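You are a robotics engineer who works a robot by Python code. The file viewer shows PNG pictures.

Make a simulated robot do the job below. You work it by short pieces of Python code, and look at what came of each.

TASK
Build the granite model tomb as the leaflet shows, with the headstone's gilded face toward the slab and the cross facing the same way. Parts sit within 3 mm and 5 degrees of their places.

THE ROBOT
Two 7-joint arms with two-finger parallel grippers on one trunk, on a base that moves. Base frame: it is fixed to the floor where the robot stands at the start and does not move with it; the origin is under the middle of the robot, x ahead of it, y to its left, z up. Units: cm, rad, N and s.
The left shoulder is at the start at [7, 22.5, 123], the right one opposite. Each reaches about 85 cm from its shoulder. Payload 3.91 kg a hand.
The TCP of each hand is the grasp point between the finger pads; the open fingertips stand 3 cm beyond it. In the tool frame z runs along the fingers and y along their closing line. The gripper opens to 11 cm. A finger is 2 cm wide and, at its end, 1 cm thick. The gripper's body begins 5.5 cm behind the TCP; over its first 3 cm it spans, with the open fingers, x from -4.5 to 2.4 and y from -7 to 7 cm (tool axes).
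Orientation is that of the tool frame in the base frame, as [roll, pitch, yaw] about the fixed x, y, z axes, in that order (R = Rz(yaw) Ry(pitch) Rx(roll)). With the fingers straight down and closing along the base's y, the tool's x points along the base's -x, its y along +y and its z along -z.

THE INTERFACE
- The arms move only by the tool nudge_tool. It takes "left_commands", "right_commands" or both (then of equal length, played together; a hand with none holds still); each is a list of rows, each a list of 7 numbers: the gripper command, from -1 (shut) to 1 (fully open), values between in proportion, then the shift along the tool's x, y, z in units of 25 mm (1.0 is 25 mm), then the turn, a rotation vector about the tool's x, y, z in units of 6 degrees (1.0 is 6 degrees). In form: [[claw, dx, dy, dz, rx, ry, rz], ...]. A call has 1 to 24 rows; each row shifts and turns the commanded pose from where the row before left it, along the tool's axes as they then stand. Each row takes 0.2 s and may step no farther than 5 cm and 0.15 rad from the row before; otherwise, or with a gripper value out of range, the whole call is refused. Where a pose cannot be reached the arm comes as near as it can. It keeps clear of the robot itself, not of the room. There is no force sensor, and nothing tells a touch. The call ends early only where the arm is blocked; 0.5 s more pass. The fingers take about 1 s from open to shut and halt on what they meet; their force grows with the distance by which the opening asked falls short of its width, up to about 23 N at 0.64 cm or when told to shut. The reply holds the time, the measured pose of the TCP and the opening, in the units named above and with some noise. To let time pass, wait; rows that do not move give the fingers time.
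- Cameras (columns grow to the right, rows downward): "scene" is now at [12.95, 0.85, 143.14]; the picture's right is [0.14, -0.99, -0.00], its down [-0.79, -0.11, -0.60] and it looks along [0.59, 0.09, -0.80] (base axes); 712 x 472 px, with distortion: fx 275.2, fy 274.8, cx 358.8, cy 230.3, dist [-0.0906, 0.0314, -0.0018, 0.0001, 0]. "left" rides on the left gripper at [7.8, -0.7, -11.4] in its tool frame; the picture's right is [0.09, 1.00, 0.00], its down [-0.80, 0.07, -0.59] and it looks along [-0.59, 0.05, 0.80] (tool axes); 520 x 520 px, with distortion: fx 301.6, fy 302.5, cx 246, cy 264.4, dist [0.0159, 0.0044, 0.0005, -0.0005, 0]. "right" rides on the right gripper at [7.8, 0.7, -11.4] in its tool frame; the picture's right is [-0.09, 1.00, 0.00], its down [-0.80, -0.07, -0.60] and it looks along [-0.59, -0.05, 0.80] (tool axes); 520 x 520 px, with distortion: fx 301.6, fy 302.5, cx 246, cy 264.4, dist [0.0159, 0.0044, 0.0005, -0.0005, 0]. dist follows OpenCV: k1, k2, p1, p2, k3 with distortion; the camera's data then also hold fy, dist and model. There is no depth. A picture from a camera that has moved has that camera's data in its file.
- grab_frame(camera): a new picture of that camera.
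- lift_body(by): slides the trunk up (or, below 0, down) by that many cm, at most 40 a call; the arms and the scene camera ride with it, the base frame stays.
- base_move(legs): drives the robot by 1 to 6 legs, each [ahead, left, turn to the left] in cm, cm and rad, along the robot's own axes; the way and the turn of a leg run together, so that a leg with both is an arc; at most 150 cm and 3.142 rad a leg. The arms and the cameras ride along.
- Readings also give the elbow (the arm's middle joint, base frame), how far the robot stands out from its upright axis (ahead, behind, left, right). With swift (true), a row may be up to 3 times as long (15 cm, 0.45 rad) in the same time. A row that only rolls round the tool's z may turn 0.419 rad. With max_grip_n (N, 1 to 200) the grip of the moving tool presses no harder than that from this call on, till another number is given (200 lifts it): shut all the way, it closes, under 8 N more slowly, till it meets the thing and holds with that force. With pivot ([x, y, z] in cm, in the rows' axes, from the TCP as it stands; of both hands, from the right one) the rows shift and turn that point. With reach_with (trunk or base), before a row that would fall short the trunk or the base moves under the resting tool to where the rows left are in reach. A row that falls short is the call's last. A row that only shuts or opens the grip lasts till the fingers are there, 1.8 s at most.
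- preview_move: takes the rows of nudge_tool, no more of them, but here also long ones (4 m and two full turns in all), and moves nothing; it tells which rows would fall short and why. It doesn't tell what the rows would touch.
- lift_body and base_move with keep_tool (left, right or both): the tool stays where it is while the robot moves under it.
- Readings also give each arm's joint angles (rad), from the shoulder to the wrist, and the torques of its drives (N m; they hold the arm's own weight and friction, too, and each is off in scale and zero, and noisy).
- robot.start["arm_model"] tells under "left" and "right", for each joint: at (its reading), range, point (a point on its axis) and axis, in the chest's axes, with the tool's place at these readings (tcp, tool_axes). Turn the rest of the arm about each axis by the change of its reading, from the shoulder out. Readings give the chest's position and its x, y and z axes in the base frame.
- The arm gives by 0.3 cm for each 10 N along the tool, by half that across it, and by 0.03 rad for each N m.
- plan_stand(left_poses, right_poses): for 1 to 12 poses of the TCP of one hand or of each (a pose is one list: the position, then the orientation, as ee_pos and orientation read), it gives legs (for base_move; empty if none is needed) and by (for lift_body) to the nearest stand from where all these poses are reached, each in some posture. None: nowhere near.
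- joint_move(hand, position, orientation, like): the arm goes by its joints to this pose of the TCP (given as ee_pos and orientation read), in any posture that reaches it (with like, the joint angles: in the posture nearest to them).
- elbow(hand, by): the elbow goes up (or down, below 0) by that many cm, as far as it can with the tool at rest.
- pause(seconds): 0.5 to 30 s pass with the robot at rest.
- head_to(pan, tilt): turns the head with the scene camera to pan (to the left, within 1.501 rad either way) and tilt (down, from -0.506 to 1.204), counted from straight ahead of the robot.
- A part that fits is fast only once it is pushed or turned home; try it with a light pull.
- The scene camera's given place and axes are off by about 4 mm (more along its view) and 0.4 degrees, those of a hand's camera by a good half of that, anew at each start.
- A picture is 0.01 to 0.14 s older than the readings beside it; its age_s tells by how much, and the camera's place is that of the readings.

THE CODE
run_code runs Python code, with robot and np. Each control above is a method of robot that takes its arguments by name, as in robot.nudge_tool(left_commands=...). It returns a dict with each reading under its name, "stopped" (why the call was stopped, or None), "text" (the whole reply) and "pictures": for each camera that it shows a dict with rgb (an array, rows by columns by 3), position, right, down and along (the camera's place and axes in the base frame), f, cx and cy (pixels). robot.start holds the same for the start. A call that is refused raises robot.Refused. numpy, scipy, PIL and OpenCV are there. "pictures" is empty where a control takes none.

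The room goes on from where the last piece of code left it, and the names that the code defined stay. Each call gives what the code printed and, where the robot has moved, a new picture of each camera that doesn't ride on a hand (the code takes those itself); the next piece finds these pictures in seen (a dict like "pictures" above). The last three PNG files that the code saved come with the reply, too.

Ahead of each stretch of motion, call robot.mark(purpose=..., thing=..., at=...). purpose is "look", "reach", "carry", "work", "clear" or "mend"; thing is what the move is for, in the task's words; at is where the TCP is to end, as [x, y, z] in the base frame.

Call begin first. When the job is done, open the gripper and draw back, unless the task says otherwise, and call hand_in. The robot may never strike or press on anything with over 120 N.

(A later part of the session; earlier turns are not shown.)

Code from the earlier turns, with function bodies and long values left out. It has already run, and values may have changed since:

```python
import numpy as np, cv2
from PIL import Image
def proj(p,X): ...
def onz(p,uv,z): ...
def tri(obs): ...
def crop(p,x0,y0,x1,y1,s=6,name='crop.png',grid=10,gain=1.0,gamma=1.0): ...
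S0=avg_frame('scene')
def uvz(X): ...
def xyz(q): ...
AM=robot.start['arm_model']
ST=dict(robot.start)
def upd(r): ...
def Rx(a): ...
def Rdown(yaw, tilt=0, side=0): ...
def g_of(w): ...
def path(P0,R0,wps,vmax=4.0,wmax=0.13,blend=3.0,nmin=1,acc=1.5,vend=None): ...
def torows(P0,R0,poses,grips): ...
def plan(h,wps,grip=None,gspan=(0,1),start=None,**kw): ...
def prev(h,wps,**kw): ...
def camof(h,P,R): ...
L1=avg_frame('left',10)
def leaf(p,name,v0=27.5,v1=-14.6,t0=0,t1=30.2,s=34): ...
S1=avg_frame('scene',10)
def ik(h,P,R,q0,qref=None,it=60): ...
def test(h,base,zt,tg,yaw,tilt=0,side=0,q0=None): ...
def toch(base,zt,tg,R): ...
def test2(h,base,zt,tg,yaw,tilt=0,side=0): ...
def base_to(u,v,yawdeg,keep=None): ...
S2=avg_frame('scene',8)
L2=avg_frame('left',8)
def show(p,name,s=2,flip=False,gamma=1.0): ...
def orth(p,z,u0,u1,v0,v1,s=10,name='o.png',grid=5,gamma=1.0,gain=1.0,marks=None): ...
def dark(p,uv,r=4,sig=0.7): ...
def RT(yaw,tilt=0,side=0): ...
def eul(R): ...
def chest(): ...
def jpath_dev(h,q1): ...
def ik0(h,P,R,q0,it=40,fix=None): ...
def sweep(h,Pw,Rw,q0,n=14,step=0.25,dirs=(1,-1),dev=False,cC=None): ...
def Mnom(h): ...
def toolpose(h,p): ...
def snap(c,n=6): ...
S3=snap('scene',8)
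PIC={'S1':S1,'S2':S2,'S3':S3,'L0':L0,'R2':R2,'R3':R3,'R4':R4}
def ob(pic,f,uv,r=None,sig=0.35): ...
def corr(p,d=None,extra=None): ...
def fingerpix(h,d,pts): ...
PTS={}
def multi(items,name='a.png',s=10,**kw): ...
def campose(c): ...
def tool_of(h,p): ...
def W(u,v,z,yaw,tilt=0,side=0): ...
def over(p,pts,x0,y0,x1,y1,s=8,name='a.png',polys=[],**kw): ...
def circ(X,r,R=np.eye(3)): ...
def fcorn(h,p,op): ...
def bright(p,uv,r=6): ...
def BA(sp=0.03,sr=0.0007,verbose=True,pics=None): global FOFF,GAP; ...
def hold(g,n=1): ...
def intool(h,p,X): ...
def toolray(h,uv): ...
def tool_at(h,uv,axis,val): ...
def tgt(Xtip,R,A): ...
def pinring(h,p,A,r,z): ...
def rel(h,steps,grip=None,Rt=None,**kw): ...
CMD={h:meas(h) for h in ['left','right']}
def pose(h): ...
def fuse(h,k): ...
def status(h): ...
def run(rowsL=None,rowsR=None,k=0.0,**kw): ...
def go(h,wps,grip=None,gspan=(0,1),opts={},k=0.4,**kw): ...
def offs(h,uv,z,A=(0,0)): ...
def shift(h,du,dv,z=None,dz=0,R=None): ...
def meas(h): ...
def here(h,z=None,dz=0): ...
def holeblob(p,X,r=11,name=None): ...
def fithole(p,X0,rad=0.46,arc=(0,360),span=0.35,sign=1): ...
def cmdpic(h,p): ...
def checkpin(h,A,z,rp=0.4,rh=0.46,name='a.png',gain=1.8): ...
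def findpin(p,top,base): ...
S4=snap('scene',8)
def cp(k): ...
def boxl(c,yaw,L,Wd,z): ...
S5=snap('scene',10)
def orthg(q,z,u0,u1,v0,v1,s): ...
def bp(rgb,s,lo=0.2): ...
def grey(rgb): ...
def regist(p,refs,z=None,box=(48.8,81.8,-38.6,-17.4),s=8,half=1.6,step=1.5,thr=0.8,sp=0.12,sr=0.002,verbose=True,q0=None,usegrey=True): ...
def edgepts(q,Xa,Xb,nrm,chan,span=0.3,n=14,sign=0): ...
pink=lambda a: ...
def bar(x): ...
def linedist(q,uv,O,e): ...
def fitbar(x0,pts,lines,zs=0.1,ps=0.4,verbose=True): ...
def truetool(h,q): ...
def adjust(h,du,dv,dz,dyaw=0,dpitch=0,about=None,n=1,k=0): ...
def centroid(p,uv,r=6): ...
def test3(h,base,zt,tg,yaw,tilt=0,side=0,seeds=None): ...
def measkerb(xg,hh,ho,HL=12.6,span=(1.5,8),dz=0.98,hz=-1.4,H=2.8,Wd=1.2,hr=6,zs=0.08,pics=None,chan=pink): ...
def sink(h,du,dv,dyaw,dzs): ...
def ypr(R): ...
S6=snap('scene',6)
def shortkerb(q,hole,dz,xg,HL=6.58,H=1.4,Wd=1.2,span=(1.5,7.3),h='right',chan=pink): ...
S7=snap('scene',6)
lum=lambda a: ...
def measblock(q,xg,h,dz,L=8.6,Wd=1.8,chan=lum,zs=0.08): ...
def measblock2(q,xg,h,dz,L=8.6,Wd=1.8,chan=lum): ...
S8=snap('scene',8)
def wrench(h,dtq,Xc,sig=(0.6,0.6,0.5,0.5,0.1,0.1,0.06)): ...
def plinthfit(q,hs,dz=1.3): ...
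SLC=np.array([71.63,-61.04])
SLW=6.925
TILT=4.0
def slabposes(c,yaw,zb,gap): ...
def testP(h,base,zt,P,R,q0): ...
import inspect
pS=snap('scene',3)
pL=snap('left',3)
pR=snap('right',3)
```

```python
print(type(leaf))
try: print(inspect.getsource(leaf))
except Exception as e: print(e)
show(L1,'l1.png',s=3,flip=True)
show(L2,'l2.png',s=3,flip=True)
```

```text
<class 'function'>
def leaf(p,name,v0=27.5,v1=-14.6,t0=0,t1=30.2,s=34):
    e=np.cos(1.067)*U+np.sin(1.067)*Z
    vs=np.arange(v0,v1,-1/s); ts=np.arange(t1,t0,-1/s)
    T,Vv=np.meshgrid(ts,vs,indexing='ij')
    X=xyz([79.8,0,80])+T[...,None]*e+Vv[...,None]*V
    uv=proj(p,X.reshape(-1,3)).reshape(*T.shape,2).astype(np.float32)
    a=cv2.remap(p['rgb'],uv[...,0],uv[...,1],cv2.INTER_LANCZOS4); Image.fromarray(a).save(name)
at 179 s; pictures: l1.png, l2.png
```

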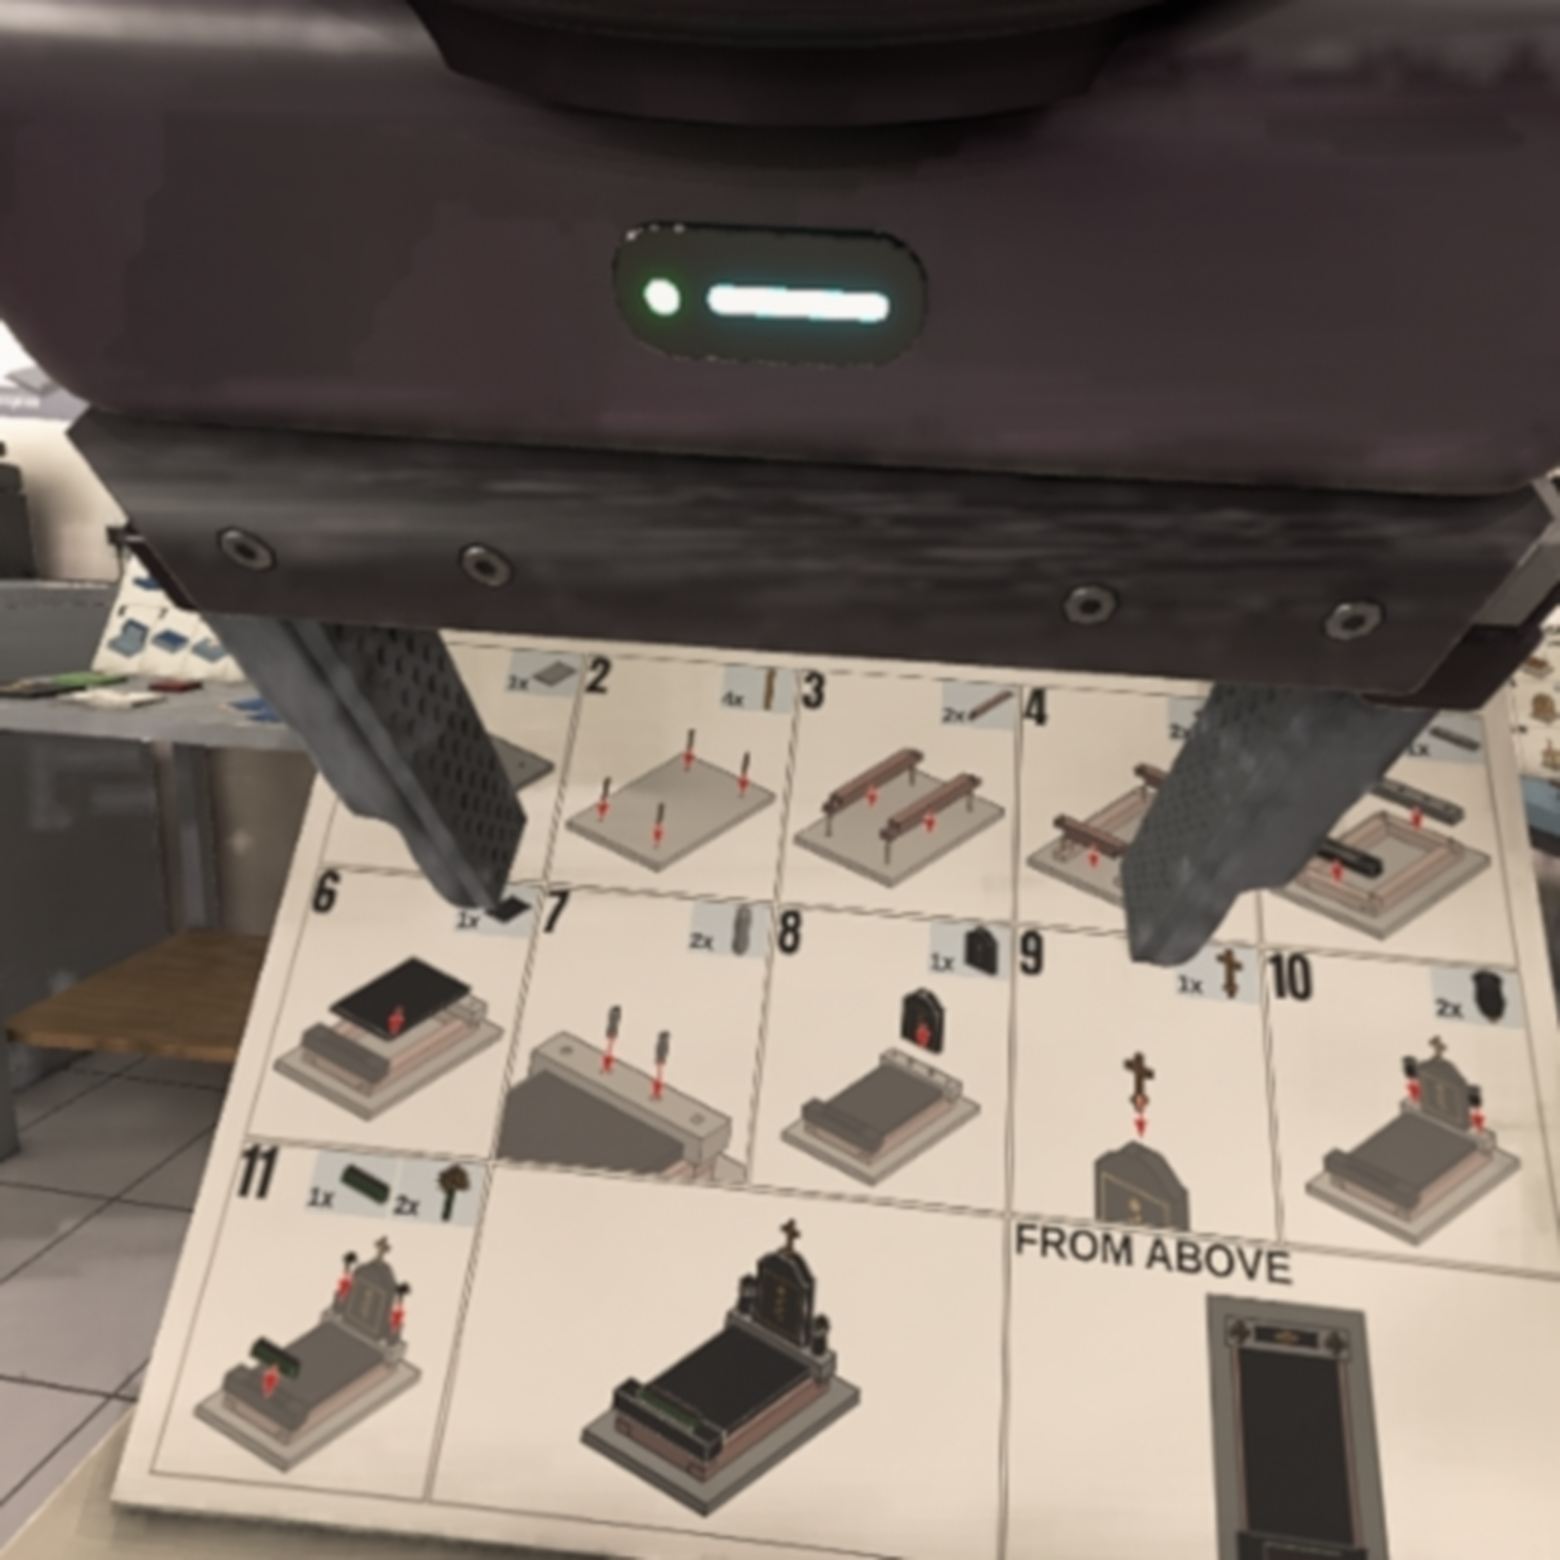

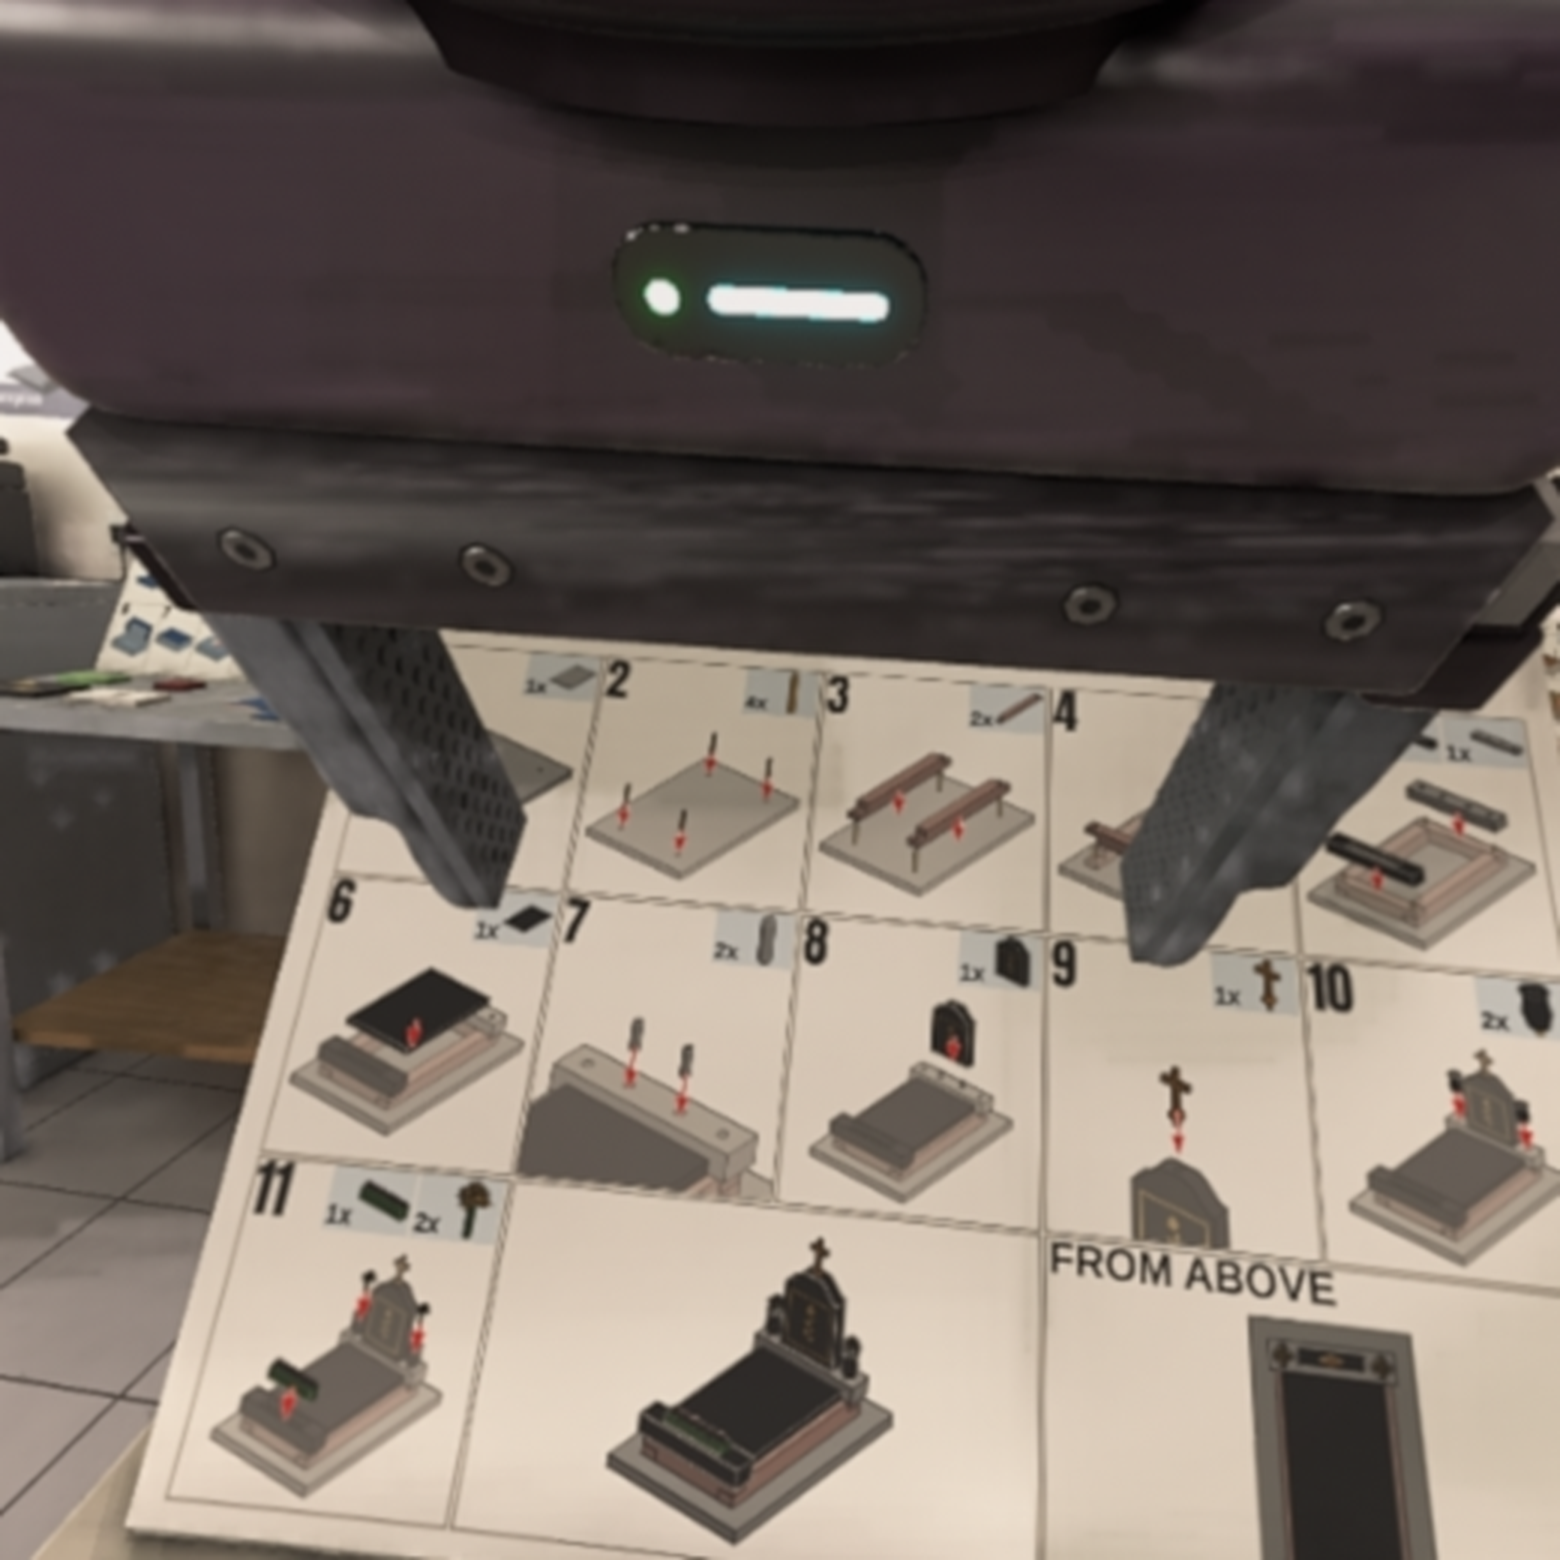

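```python
for k_,p in [('S0',S0),('S1',S1),('S2',S2),('S3',S3),('S4',S4),('S5',S5),('S6',S6),('S7',S7),('S8',S8),('now',pS)]:
    print(k_,uvz(p['position']).round(1),uvz(p['along']).round(2))
print(ST['stands out'],uvz(ST['right_elbow']),uvz(ST['left_elbow']))
show(S0,'s0.png'); show(S2,'s2.png'); show(S5,'s5.png')
```

```text
S0 [ 12.3  -4.1 143.1] [ 0.58 -0.14 -0.8 ]
S1 [ 12.4  -3.9 143.1] [ 0.58 -0.14 -0.8 ]
S2 [ 31.5 -24.6 142.3] [ 0.51 -0.04 -0.86]
S3 [ 31.5 -24.6 155.8] [ 0.51 -0.04 -0.86]
S4 [ 31.6 -24.4 155.6] [ 0.51 -0.04 -0.86]
S5 [ 31.8 -24.7 156. ] [ 0.51 -0.03 -0.86]
S6 [ 30.6 -20.  150. ] [ 0.49  0.16 -0.86]
S7 [ 31.  -30.4 152.2] [ 0.5  -0.11 -0.86]
S8 [ 31.  -30.7 149.1] [ 0.5  -0.11 -0.86]
now [ 31.2 -30.7 149.6] [ 0.5  -0.11 -0.86]
[72.2, 26.5, 28.0, 42.2] [ 54.05990578 -62.69651575 130.73      ] [ 54.98942535  -8.82176848 128.1       ]
at 179 s; pictures: s0.png, s2.png, s5.png
```

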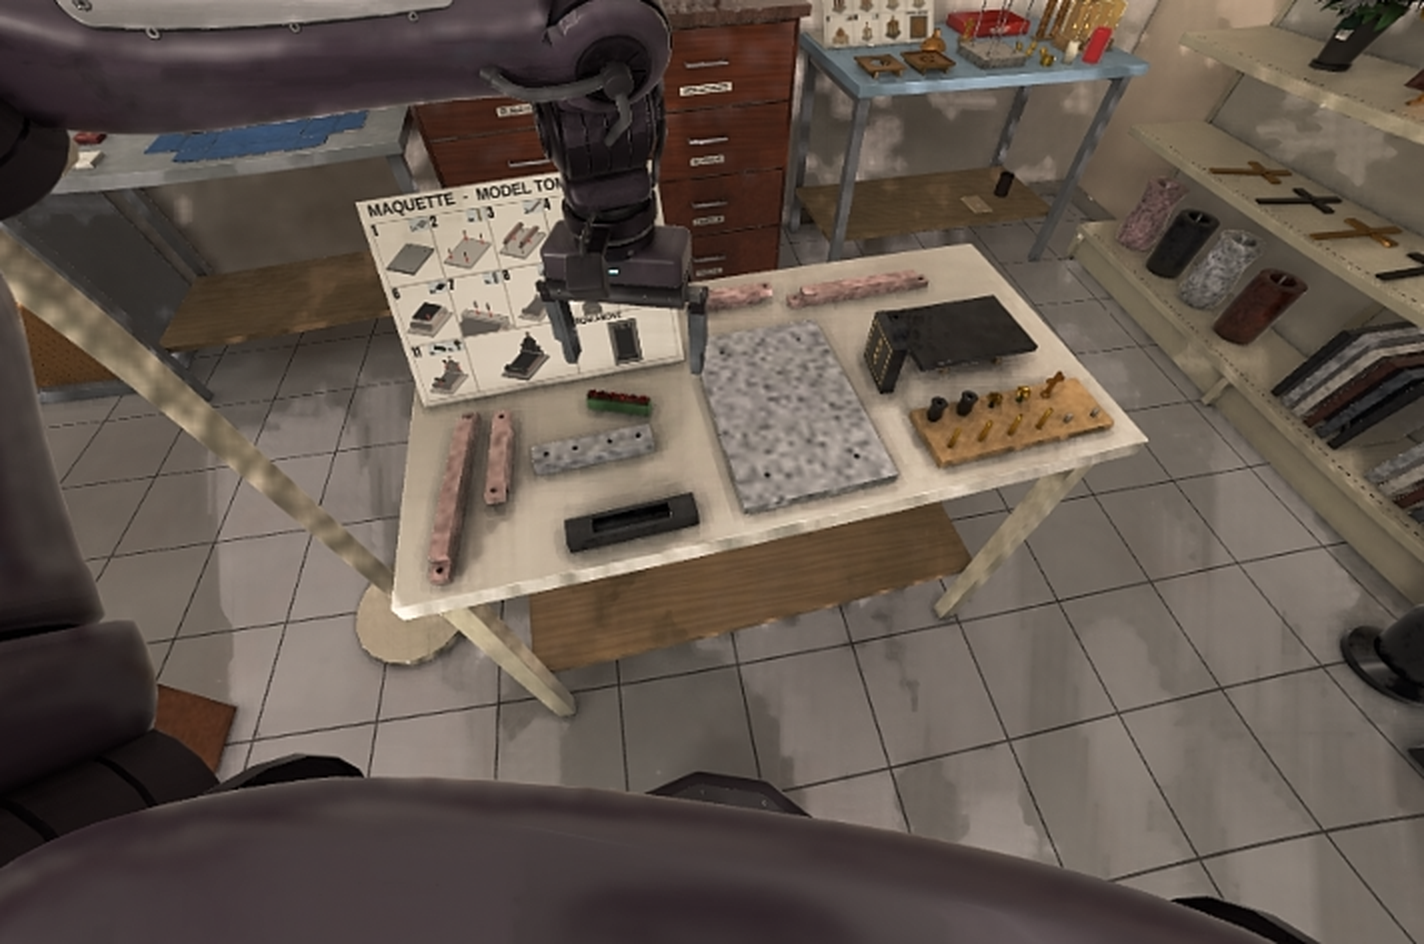

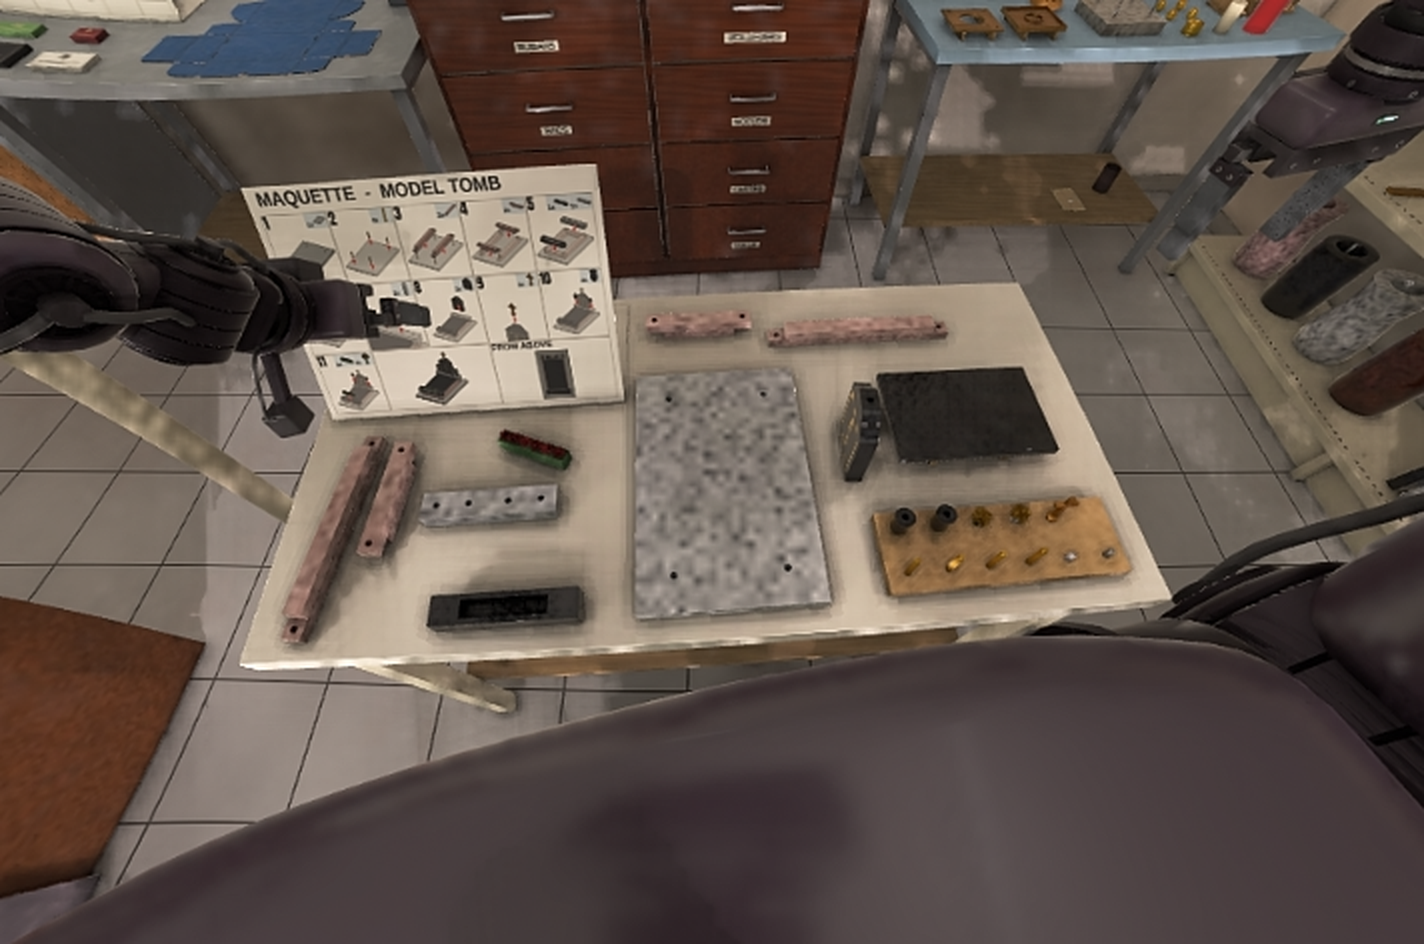

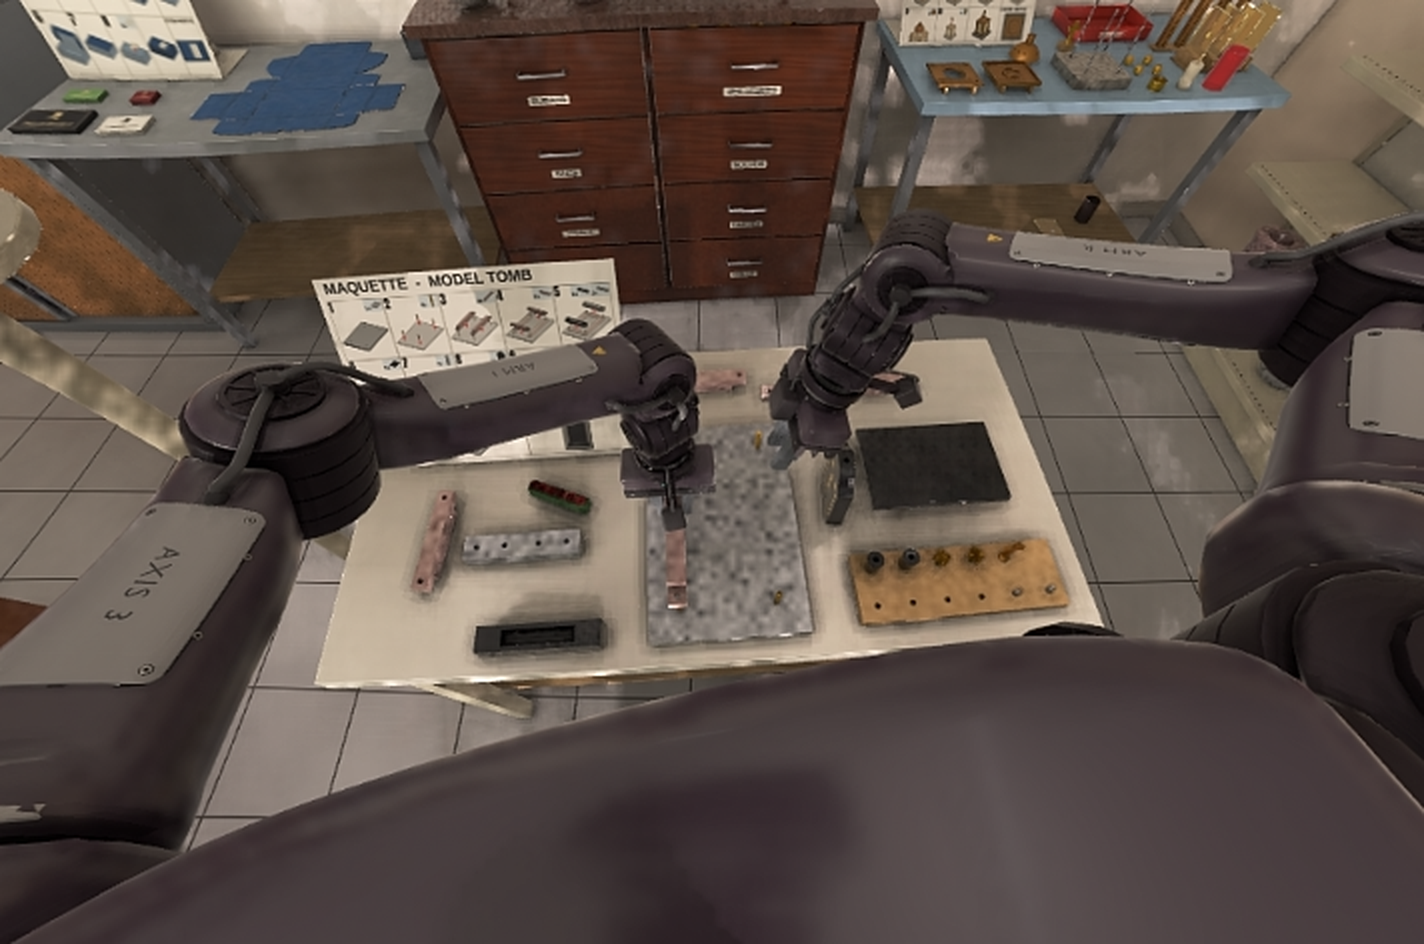

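```python
for px in [(1205,402),(1345,650),(1400,702),(1424,610),(945,615),(570,715)]:
    print(px,uvz(onz(S0,[(px[0]/2,px[1]/2)],0)[0]).round(0))
def simcarry(base,zt,c,yaw,zb,ql,qr):
    sp=slabposes(c,yaw,zb,0)
    ql,e,m,el=testP('left',base,zt,*sp['left'],ql); qr,e2,m2,el2=testP('right',base,zt,*sp['right'],qr)
    print(np.round(c,1),yaw,zb,'L',ql.round(2),round(e,1),round(m,2),el.round(0),'R',qr.round(2),round(e2,1),round(m2,2),el2.round(0)); return ql,qr
for base in [(19.3,-58,7),(19.3,-56,10)]:
    print(base)
    ql=np.array(ST['left_joint angles']);qr=np.array(ST['right_joint angles'])
    ql,qr=simcarry(base,130.2,SLC,-0.34,82.63,ql,qr)
    for a in np.linspace(0,1,5):
        ql,qr=simcarry(base,141.2,SLC+a*np.array([-6.3,2]),-0.34-90*a,93.6,ql,qr)
print(np.array(AM['left']['range']).round(2).tolist())
```

```text
(1205, 402) [  98. -212.    0.]
(1345, 650) [  12. -179.    0.]
(1400, 702) [  -1. -179.    0.]
(1424, 610) [  16. -210.    0.]
(945, 615) [ 50. -77.   0.]
(570, 715) [49. 25.  0.]
(19.3, -58, 7)
[ 71.6 -61. ] -0.34 82.63 L [ 1.21 -0.07 -1.74  1.16 -1.26 -0.33  2.66] 0.0 0.2 [ 52. -35. 120.] R [ 1.37 -0.04 -2.18  0.53 -1.11  0.44 -0.73] 0.0 0.35 [ 57. -73. 123.]
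[ 71.6 -61. ] -0.34 93.6 L [ 1.19 -0.07 -1.71  1.16 -1.28 -0.35  2.64] 0.0 0.19 [ 51. -35. 130.] R [ 1.37 -0.04 -2.18  0.53 -1.11  0.45 -0.73] 0.0 0.35 [ 57. -73. 134.]
[ 70.1 -60.5] -22.84 93.6 L [ 1.28  0.07 -1.83  1.34 -1.19 -0.27  2.31] 0.0 0.28 [ 52. -31. 132.] R [ 1.37  0.2  -1.96  0.85 -1.15  0.19 -0.35] 0.0 0.32 [ 58. -80. 135.]
[ 68.5 -60. ] -45.34 93.6 L [ 1.33  0.16 -1.89  1.42 -1.12 -0.2   1.91] 0.0 0.34 [ 52. -28. 134.] R [ 1.37  0.4  -1.9   1.15 -1.12  0.07  0.12] 0.0 0.35 [ 58. -86. 135.]
[ 66.9 -59.5] -67.84 93.6 L [ 1.36  0.21 -1.91  1.41 -1.09 -0.14  1.46] 0.0 0.38 [ 52. -27. 134.] R [ 1.35  0.55 -1.87  1.41 -1.09 -0.06  0.59] 0.0 0.37 [ 56. -90. 135.]
[ 65.3 -59. ] -90.34 93.6 L [ 1.37  0.2  -1.93  1.34 -1.08 -0.06  1.02] 0.0 0.38 [ 52. -27. 135.] R [ 1.32  0.65 -1.85  1.63 -1.08 -0.19  1.07] 0.0 0.38 [ 55. -93. 135.]
(19.3, -56, 10)
[ 71.6 -61. ] -0.34 82.63 L [ 1.17 -0.2  -1.69  1.01 -1.29 -0.37  2.58] 0.0 0.18 [ 50. -36. 119.] R [ 1.38  0.17 -2.03  0.72 -1.15  0.28 -0.75] 0.0 0.32 [ 59. -75. 124.]
[ 71.6 -61. ] -0.34 93.6 L [ 1.14 -0.2  -1.64  1.   -1.31 -0.42  2.55] 0.0 0.16 [ 49. -36. 129.] R [ 1.37  0.17 -2.01  0.72 -1.16  0.27 -0.76] 0.0 0.31 [ 59. -75. 135.]
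[ 70.1 -60.5] -22.84 93.6 L [ 1.24 -0.06 -1.79  1.22 -1.22 -0.28  2.26] 0.0 0.25 [ 51. -31. 131.] R [ 1.38  0.36 -1.93  0.98 -1.14  0.15 -0.33] 0.0 0.33 [ 59. -81. 135.]
[ 68.5 -60. ] -45.34 93.6 L [ 1.31  0.03 -1.87  1.31 -1.14 -0.2   1.88] 0.0 0.32 [ 51. -28. 133.] R [ 1.37  0.54 -1.89  1.25 -1.11  0.04  0.12] 0.0 0.36 [ 58. -86. 135.]
[ 66.9 -59.5] -67.84 93.6 L [ 1.34  0.08 -1.9   1.31 -1.11 -0.12  1.45] 0.0 0.36 [ 51. -27. 134.] R [ 1.33  0.69 -1.85  1.49 -1.09 -0.08  0.57] 0.0 0.37 [ 56. -90. 135.]
[ 65.3 -59. ] -90.34 93.6 L [ 1.36  0.07 -1.92  1.24 -1.1  -0.04  1.01] 0.0 0.36 [ 51. -27. 134.] R [ 1.28  0.79 -1.81  1.7  -1.08 -0.22  1.04] 0.0 0.38 [ 55. -93. 135.]
[[-1.15, 2.97], [-0.4, 2.57], [-2.57, 2.57], [0.03, 2.51], [-1.47, 1.47], [-2.01, 2.01], [-3.0, 3.0]]
at 179 s; pictures: none, as the robot has not moved
```

```python
robot.mark(purpose='reach',thing='slab',at=xyz([63.0,-61,85.5]).round(1).tolist())
r=base_to(19.3,-58,7,keep='right'); print(r['text'])
for h in('left','right'): CMD[h]=meas(h); status(h)
L29=snap('left',5); R45=snap('right',5); S9=snap('scene',5)
show(L29,'l.png'); show(R45,'r.png')
```

```text
base [ 19.5 -57.6   0. ] 7.0 None t 185.3
clock: 185.3
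left_ee_pos: [80.29, -33.12, 94.98]
left_orientation: [3.14, 0.069, -2.752]
left_opening: 7.97
left_joint angles: [1.515, -0.04, -1.794, 1.464, -1.333, -0.105, 2.958]
left_joint torques: [16.32, 0.28, 7.58, 0.76, -0.14, 0.14, 0.33]
left_elbow: [62.21, -11.22, 127.77]
right_ee_pos: [97.53, -26.18, 93.87]
right_orientation: [-3.136, 0.067, 0.387]
right_opening: 7.97
right_joint angles: [1.574, 0.105, -2.061, 0.817, -1.239, 0.38, -0.689]
right_joint torques: [22.44, 0.0, 4.8, -0.79, -0.1, 0.03, 0.06]
right_elbow: [83.41, -48.91, 129.33]
trunk travel left (down, up): [-79.7, 14.3]
robot x, y, heading: [39.69, -46.06, 0.507]
stands out: [71.6, 26.5, 28.2, 32.0]
chest position: [40.01, -45.93, 130.25]
chest axes: [[0.8734, 0.487, -0.0053], [-0.487, 0.8734, 0.0005], [0.0048, 0.0022, 1.0]]
head pan, tilt: [-0.248, 1.03]
left cmd [ 62.08 -60.82  94.98] [0.36 3.94 0.07] meas-cmd [0. 0. 0.] [0. 0. 0.] open 7.97 q [1.52, -0.04, -1.79, 1.46, -1.33, -0.1, 2.96] tq [16.3, 0.3, 7.6, 0.8, -0.1, 0.1, 0.3] t 185.3
right cmd [ 80.56 -60.68  93.85] [180.09  -3.83   0.32] meas-cmd [0. 0. 0.] [0. 0. 0.] open 7.97 q [1.57, 0.1, -2.06, 0.82, -1.24, 0.38, -0.69] tq [22.4, 0.0, 4.8, -0.8, -0.1, 0.0, 0.1] t 185.3
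at 185 s; pictures: scene, l.png, r.png
```

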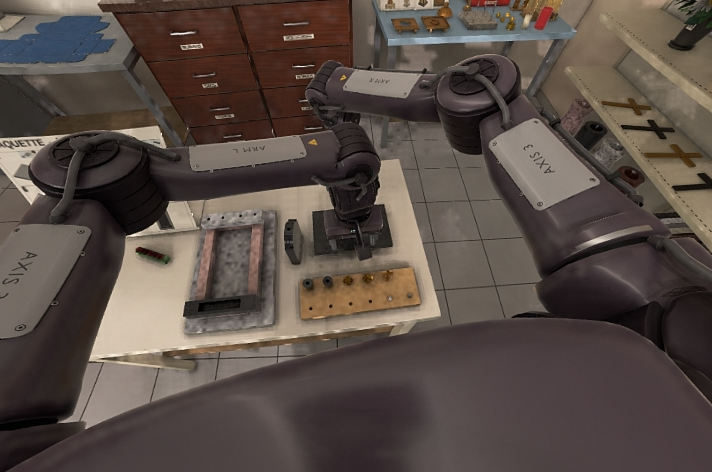

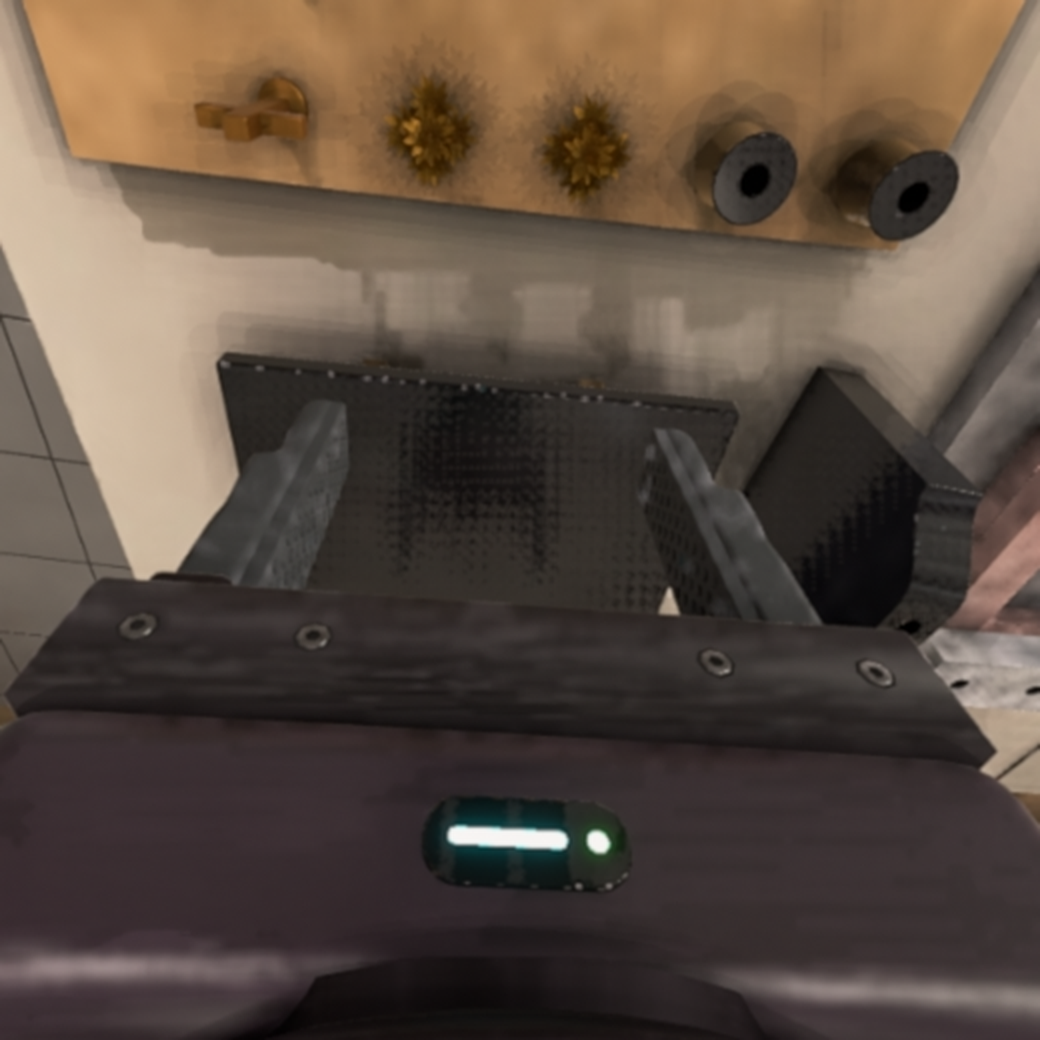

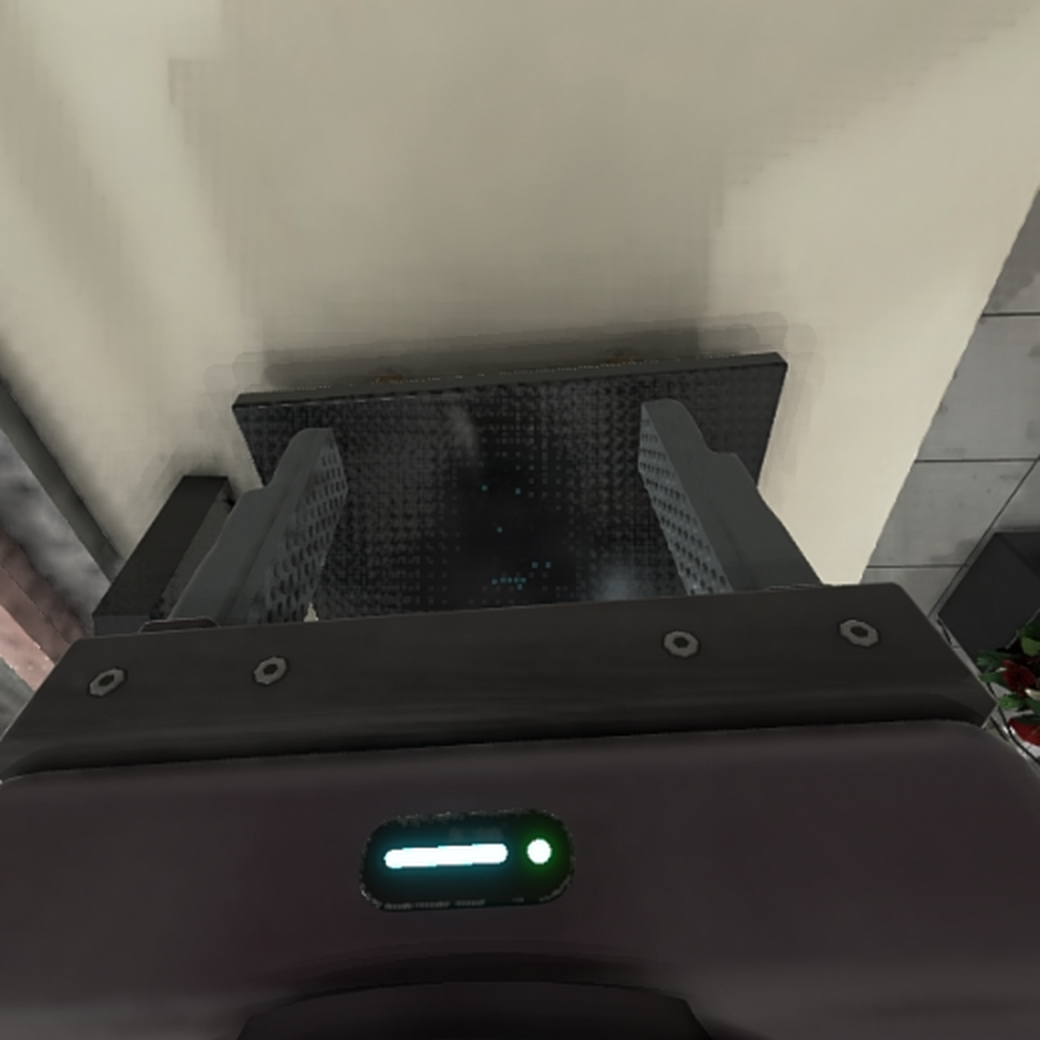

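```python
PIC['L29']=L29; PIC['R45']=R45; PIC['S9']=S9
def slabpoly(c,yaw,z,a=6.925,b=10.625):
    n=np.array([np.cos(np.radians(yaw)),np.sin(np.radians(yaw))]); m=np.array([-n[1],n[0]])
    return np.array([xyz([*(np.array(c)+i*a*n+j*b*m),z]) for i,j in[(1,1),(1,-1),(-1,-1),(-1,1)]])
pl=[slabpoly(SLC,-0.34,83.58),slabpoly(SLC,-0.34,82.63)]
a=over(L29,[PTS['v1'],PTS['v2'],PTS['hs']],100,160,400,250,5,'a.png',polys=pl,gain=1.5)
b=over(R45,[],100,160,400,250,5,'a.png',polys=pl,gain=1.5)
Image.fromarray(np.vstack([a,b])).save('a.png')
sp=slabposes(SLC,-0.34,82.63,0.6)
for h in sp: print(uvz(sp[h][0]).round(2)); prev(h,[sp[h]])
```

```text
[ 62.91 -60.99  85.45]
5 every row is in reach
[ 80.35 -61.09  85.45]
4 every row is in reach
at 185 s; pictures: scene, a.png
```

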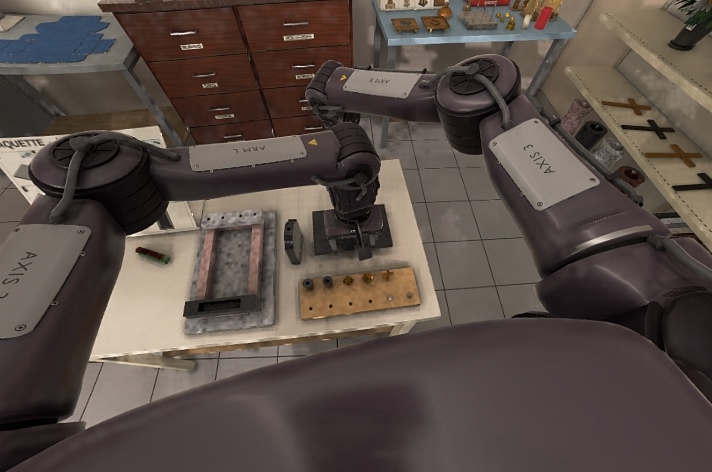

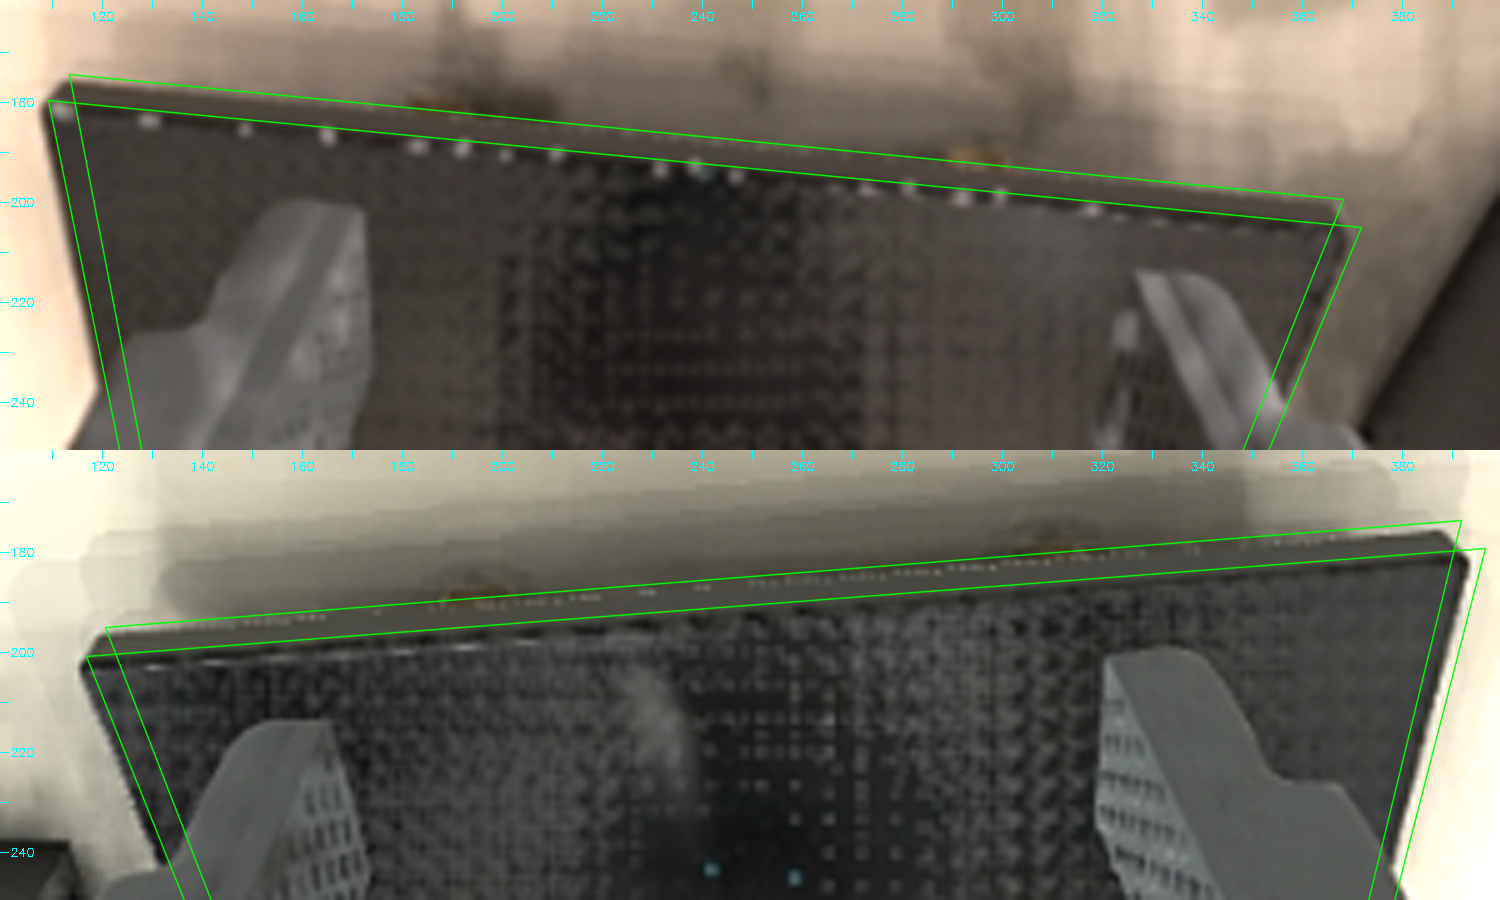

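```python
def go2(tl,tr,**kw):
    a=plan('left',tl,**kw); b=plan('right',tr,**kw); n=max(len(a),len(b)); kw['nmin']=n
    return run(rowsL=plan('left',tl,**kw),rowsR=plan('right',tr,**kw))
sp=slabposes(SLC,-0.34,82.63,0.5)
r=go2([sp['left']],[sp['right']],vmax=2.5,acc=1.0)
L30=snap('left',5); R46=snap('right',5); PIC['L30']=L30; PIC['R46']=R46
TQ0={h:np.array(ST[h+'_joint torques']) for h in('left','right')}
a=over(L30,[],10,140,510,300,3,'a.png',polys=pl,gain=1.5)
b=over(R46,[],10,140,510,300,3,'a.png',polys=pl,gain=1.5)
Image.fromarray(np.vstack([a,b])).save('a.png'); show(L30,'l.png')
```

```text
left cmd [ 63.01 -60.99  85.45] [-0.34  4.   -0.02] meas-cmd [-0.14 -0.23 -0.12] [ 0.25 -0.21  0.17] open 7.97 q [1.34, -0.11, -1.92, 1.24, -1.17, -0.18, 2.81] tq [16.8, -2.0, 7.0, 0.5, -0.1, 0.1, 0.1] t 188.0
right cmd [ 80.25 -61.09  85.45] [179.66  -4.     0.02] meas-cmd [ 0.09 -0.23  0.12] [-0.1  -0.11 -0.03] open 7.97 q [1.39, -0.0, -2.15, 0.57, -1.13, 0.41, -0.74] tq [23.0, -0.2, 3.2, -1.5, -0.2, 0.1, 0.0] t 188.0
at 188 s; pictures: scene, a.png, l.png
```

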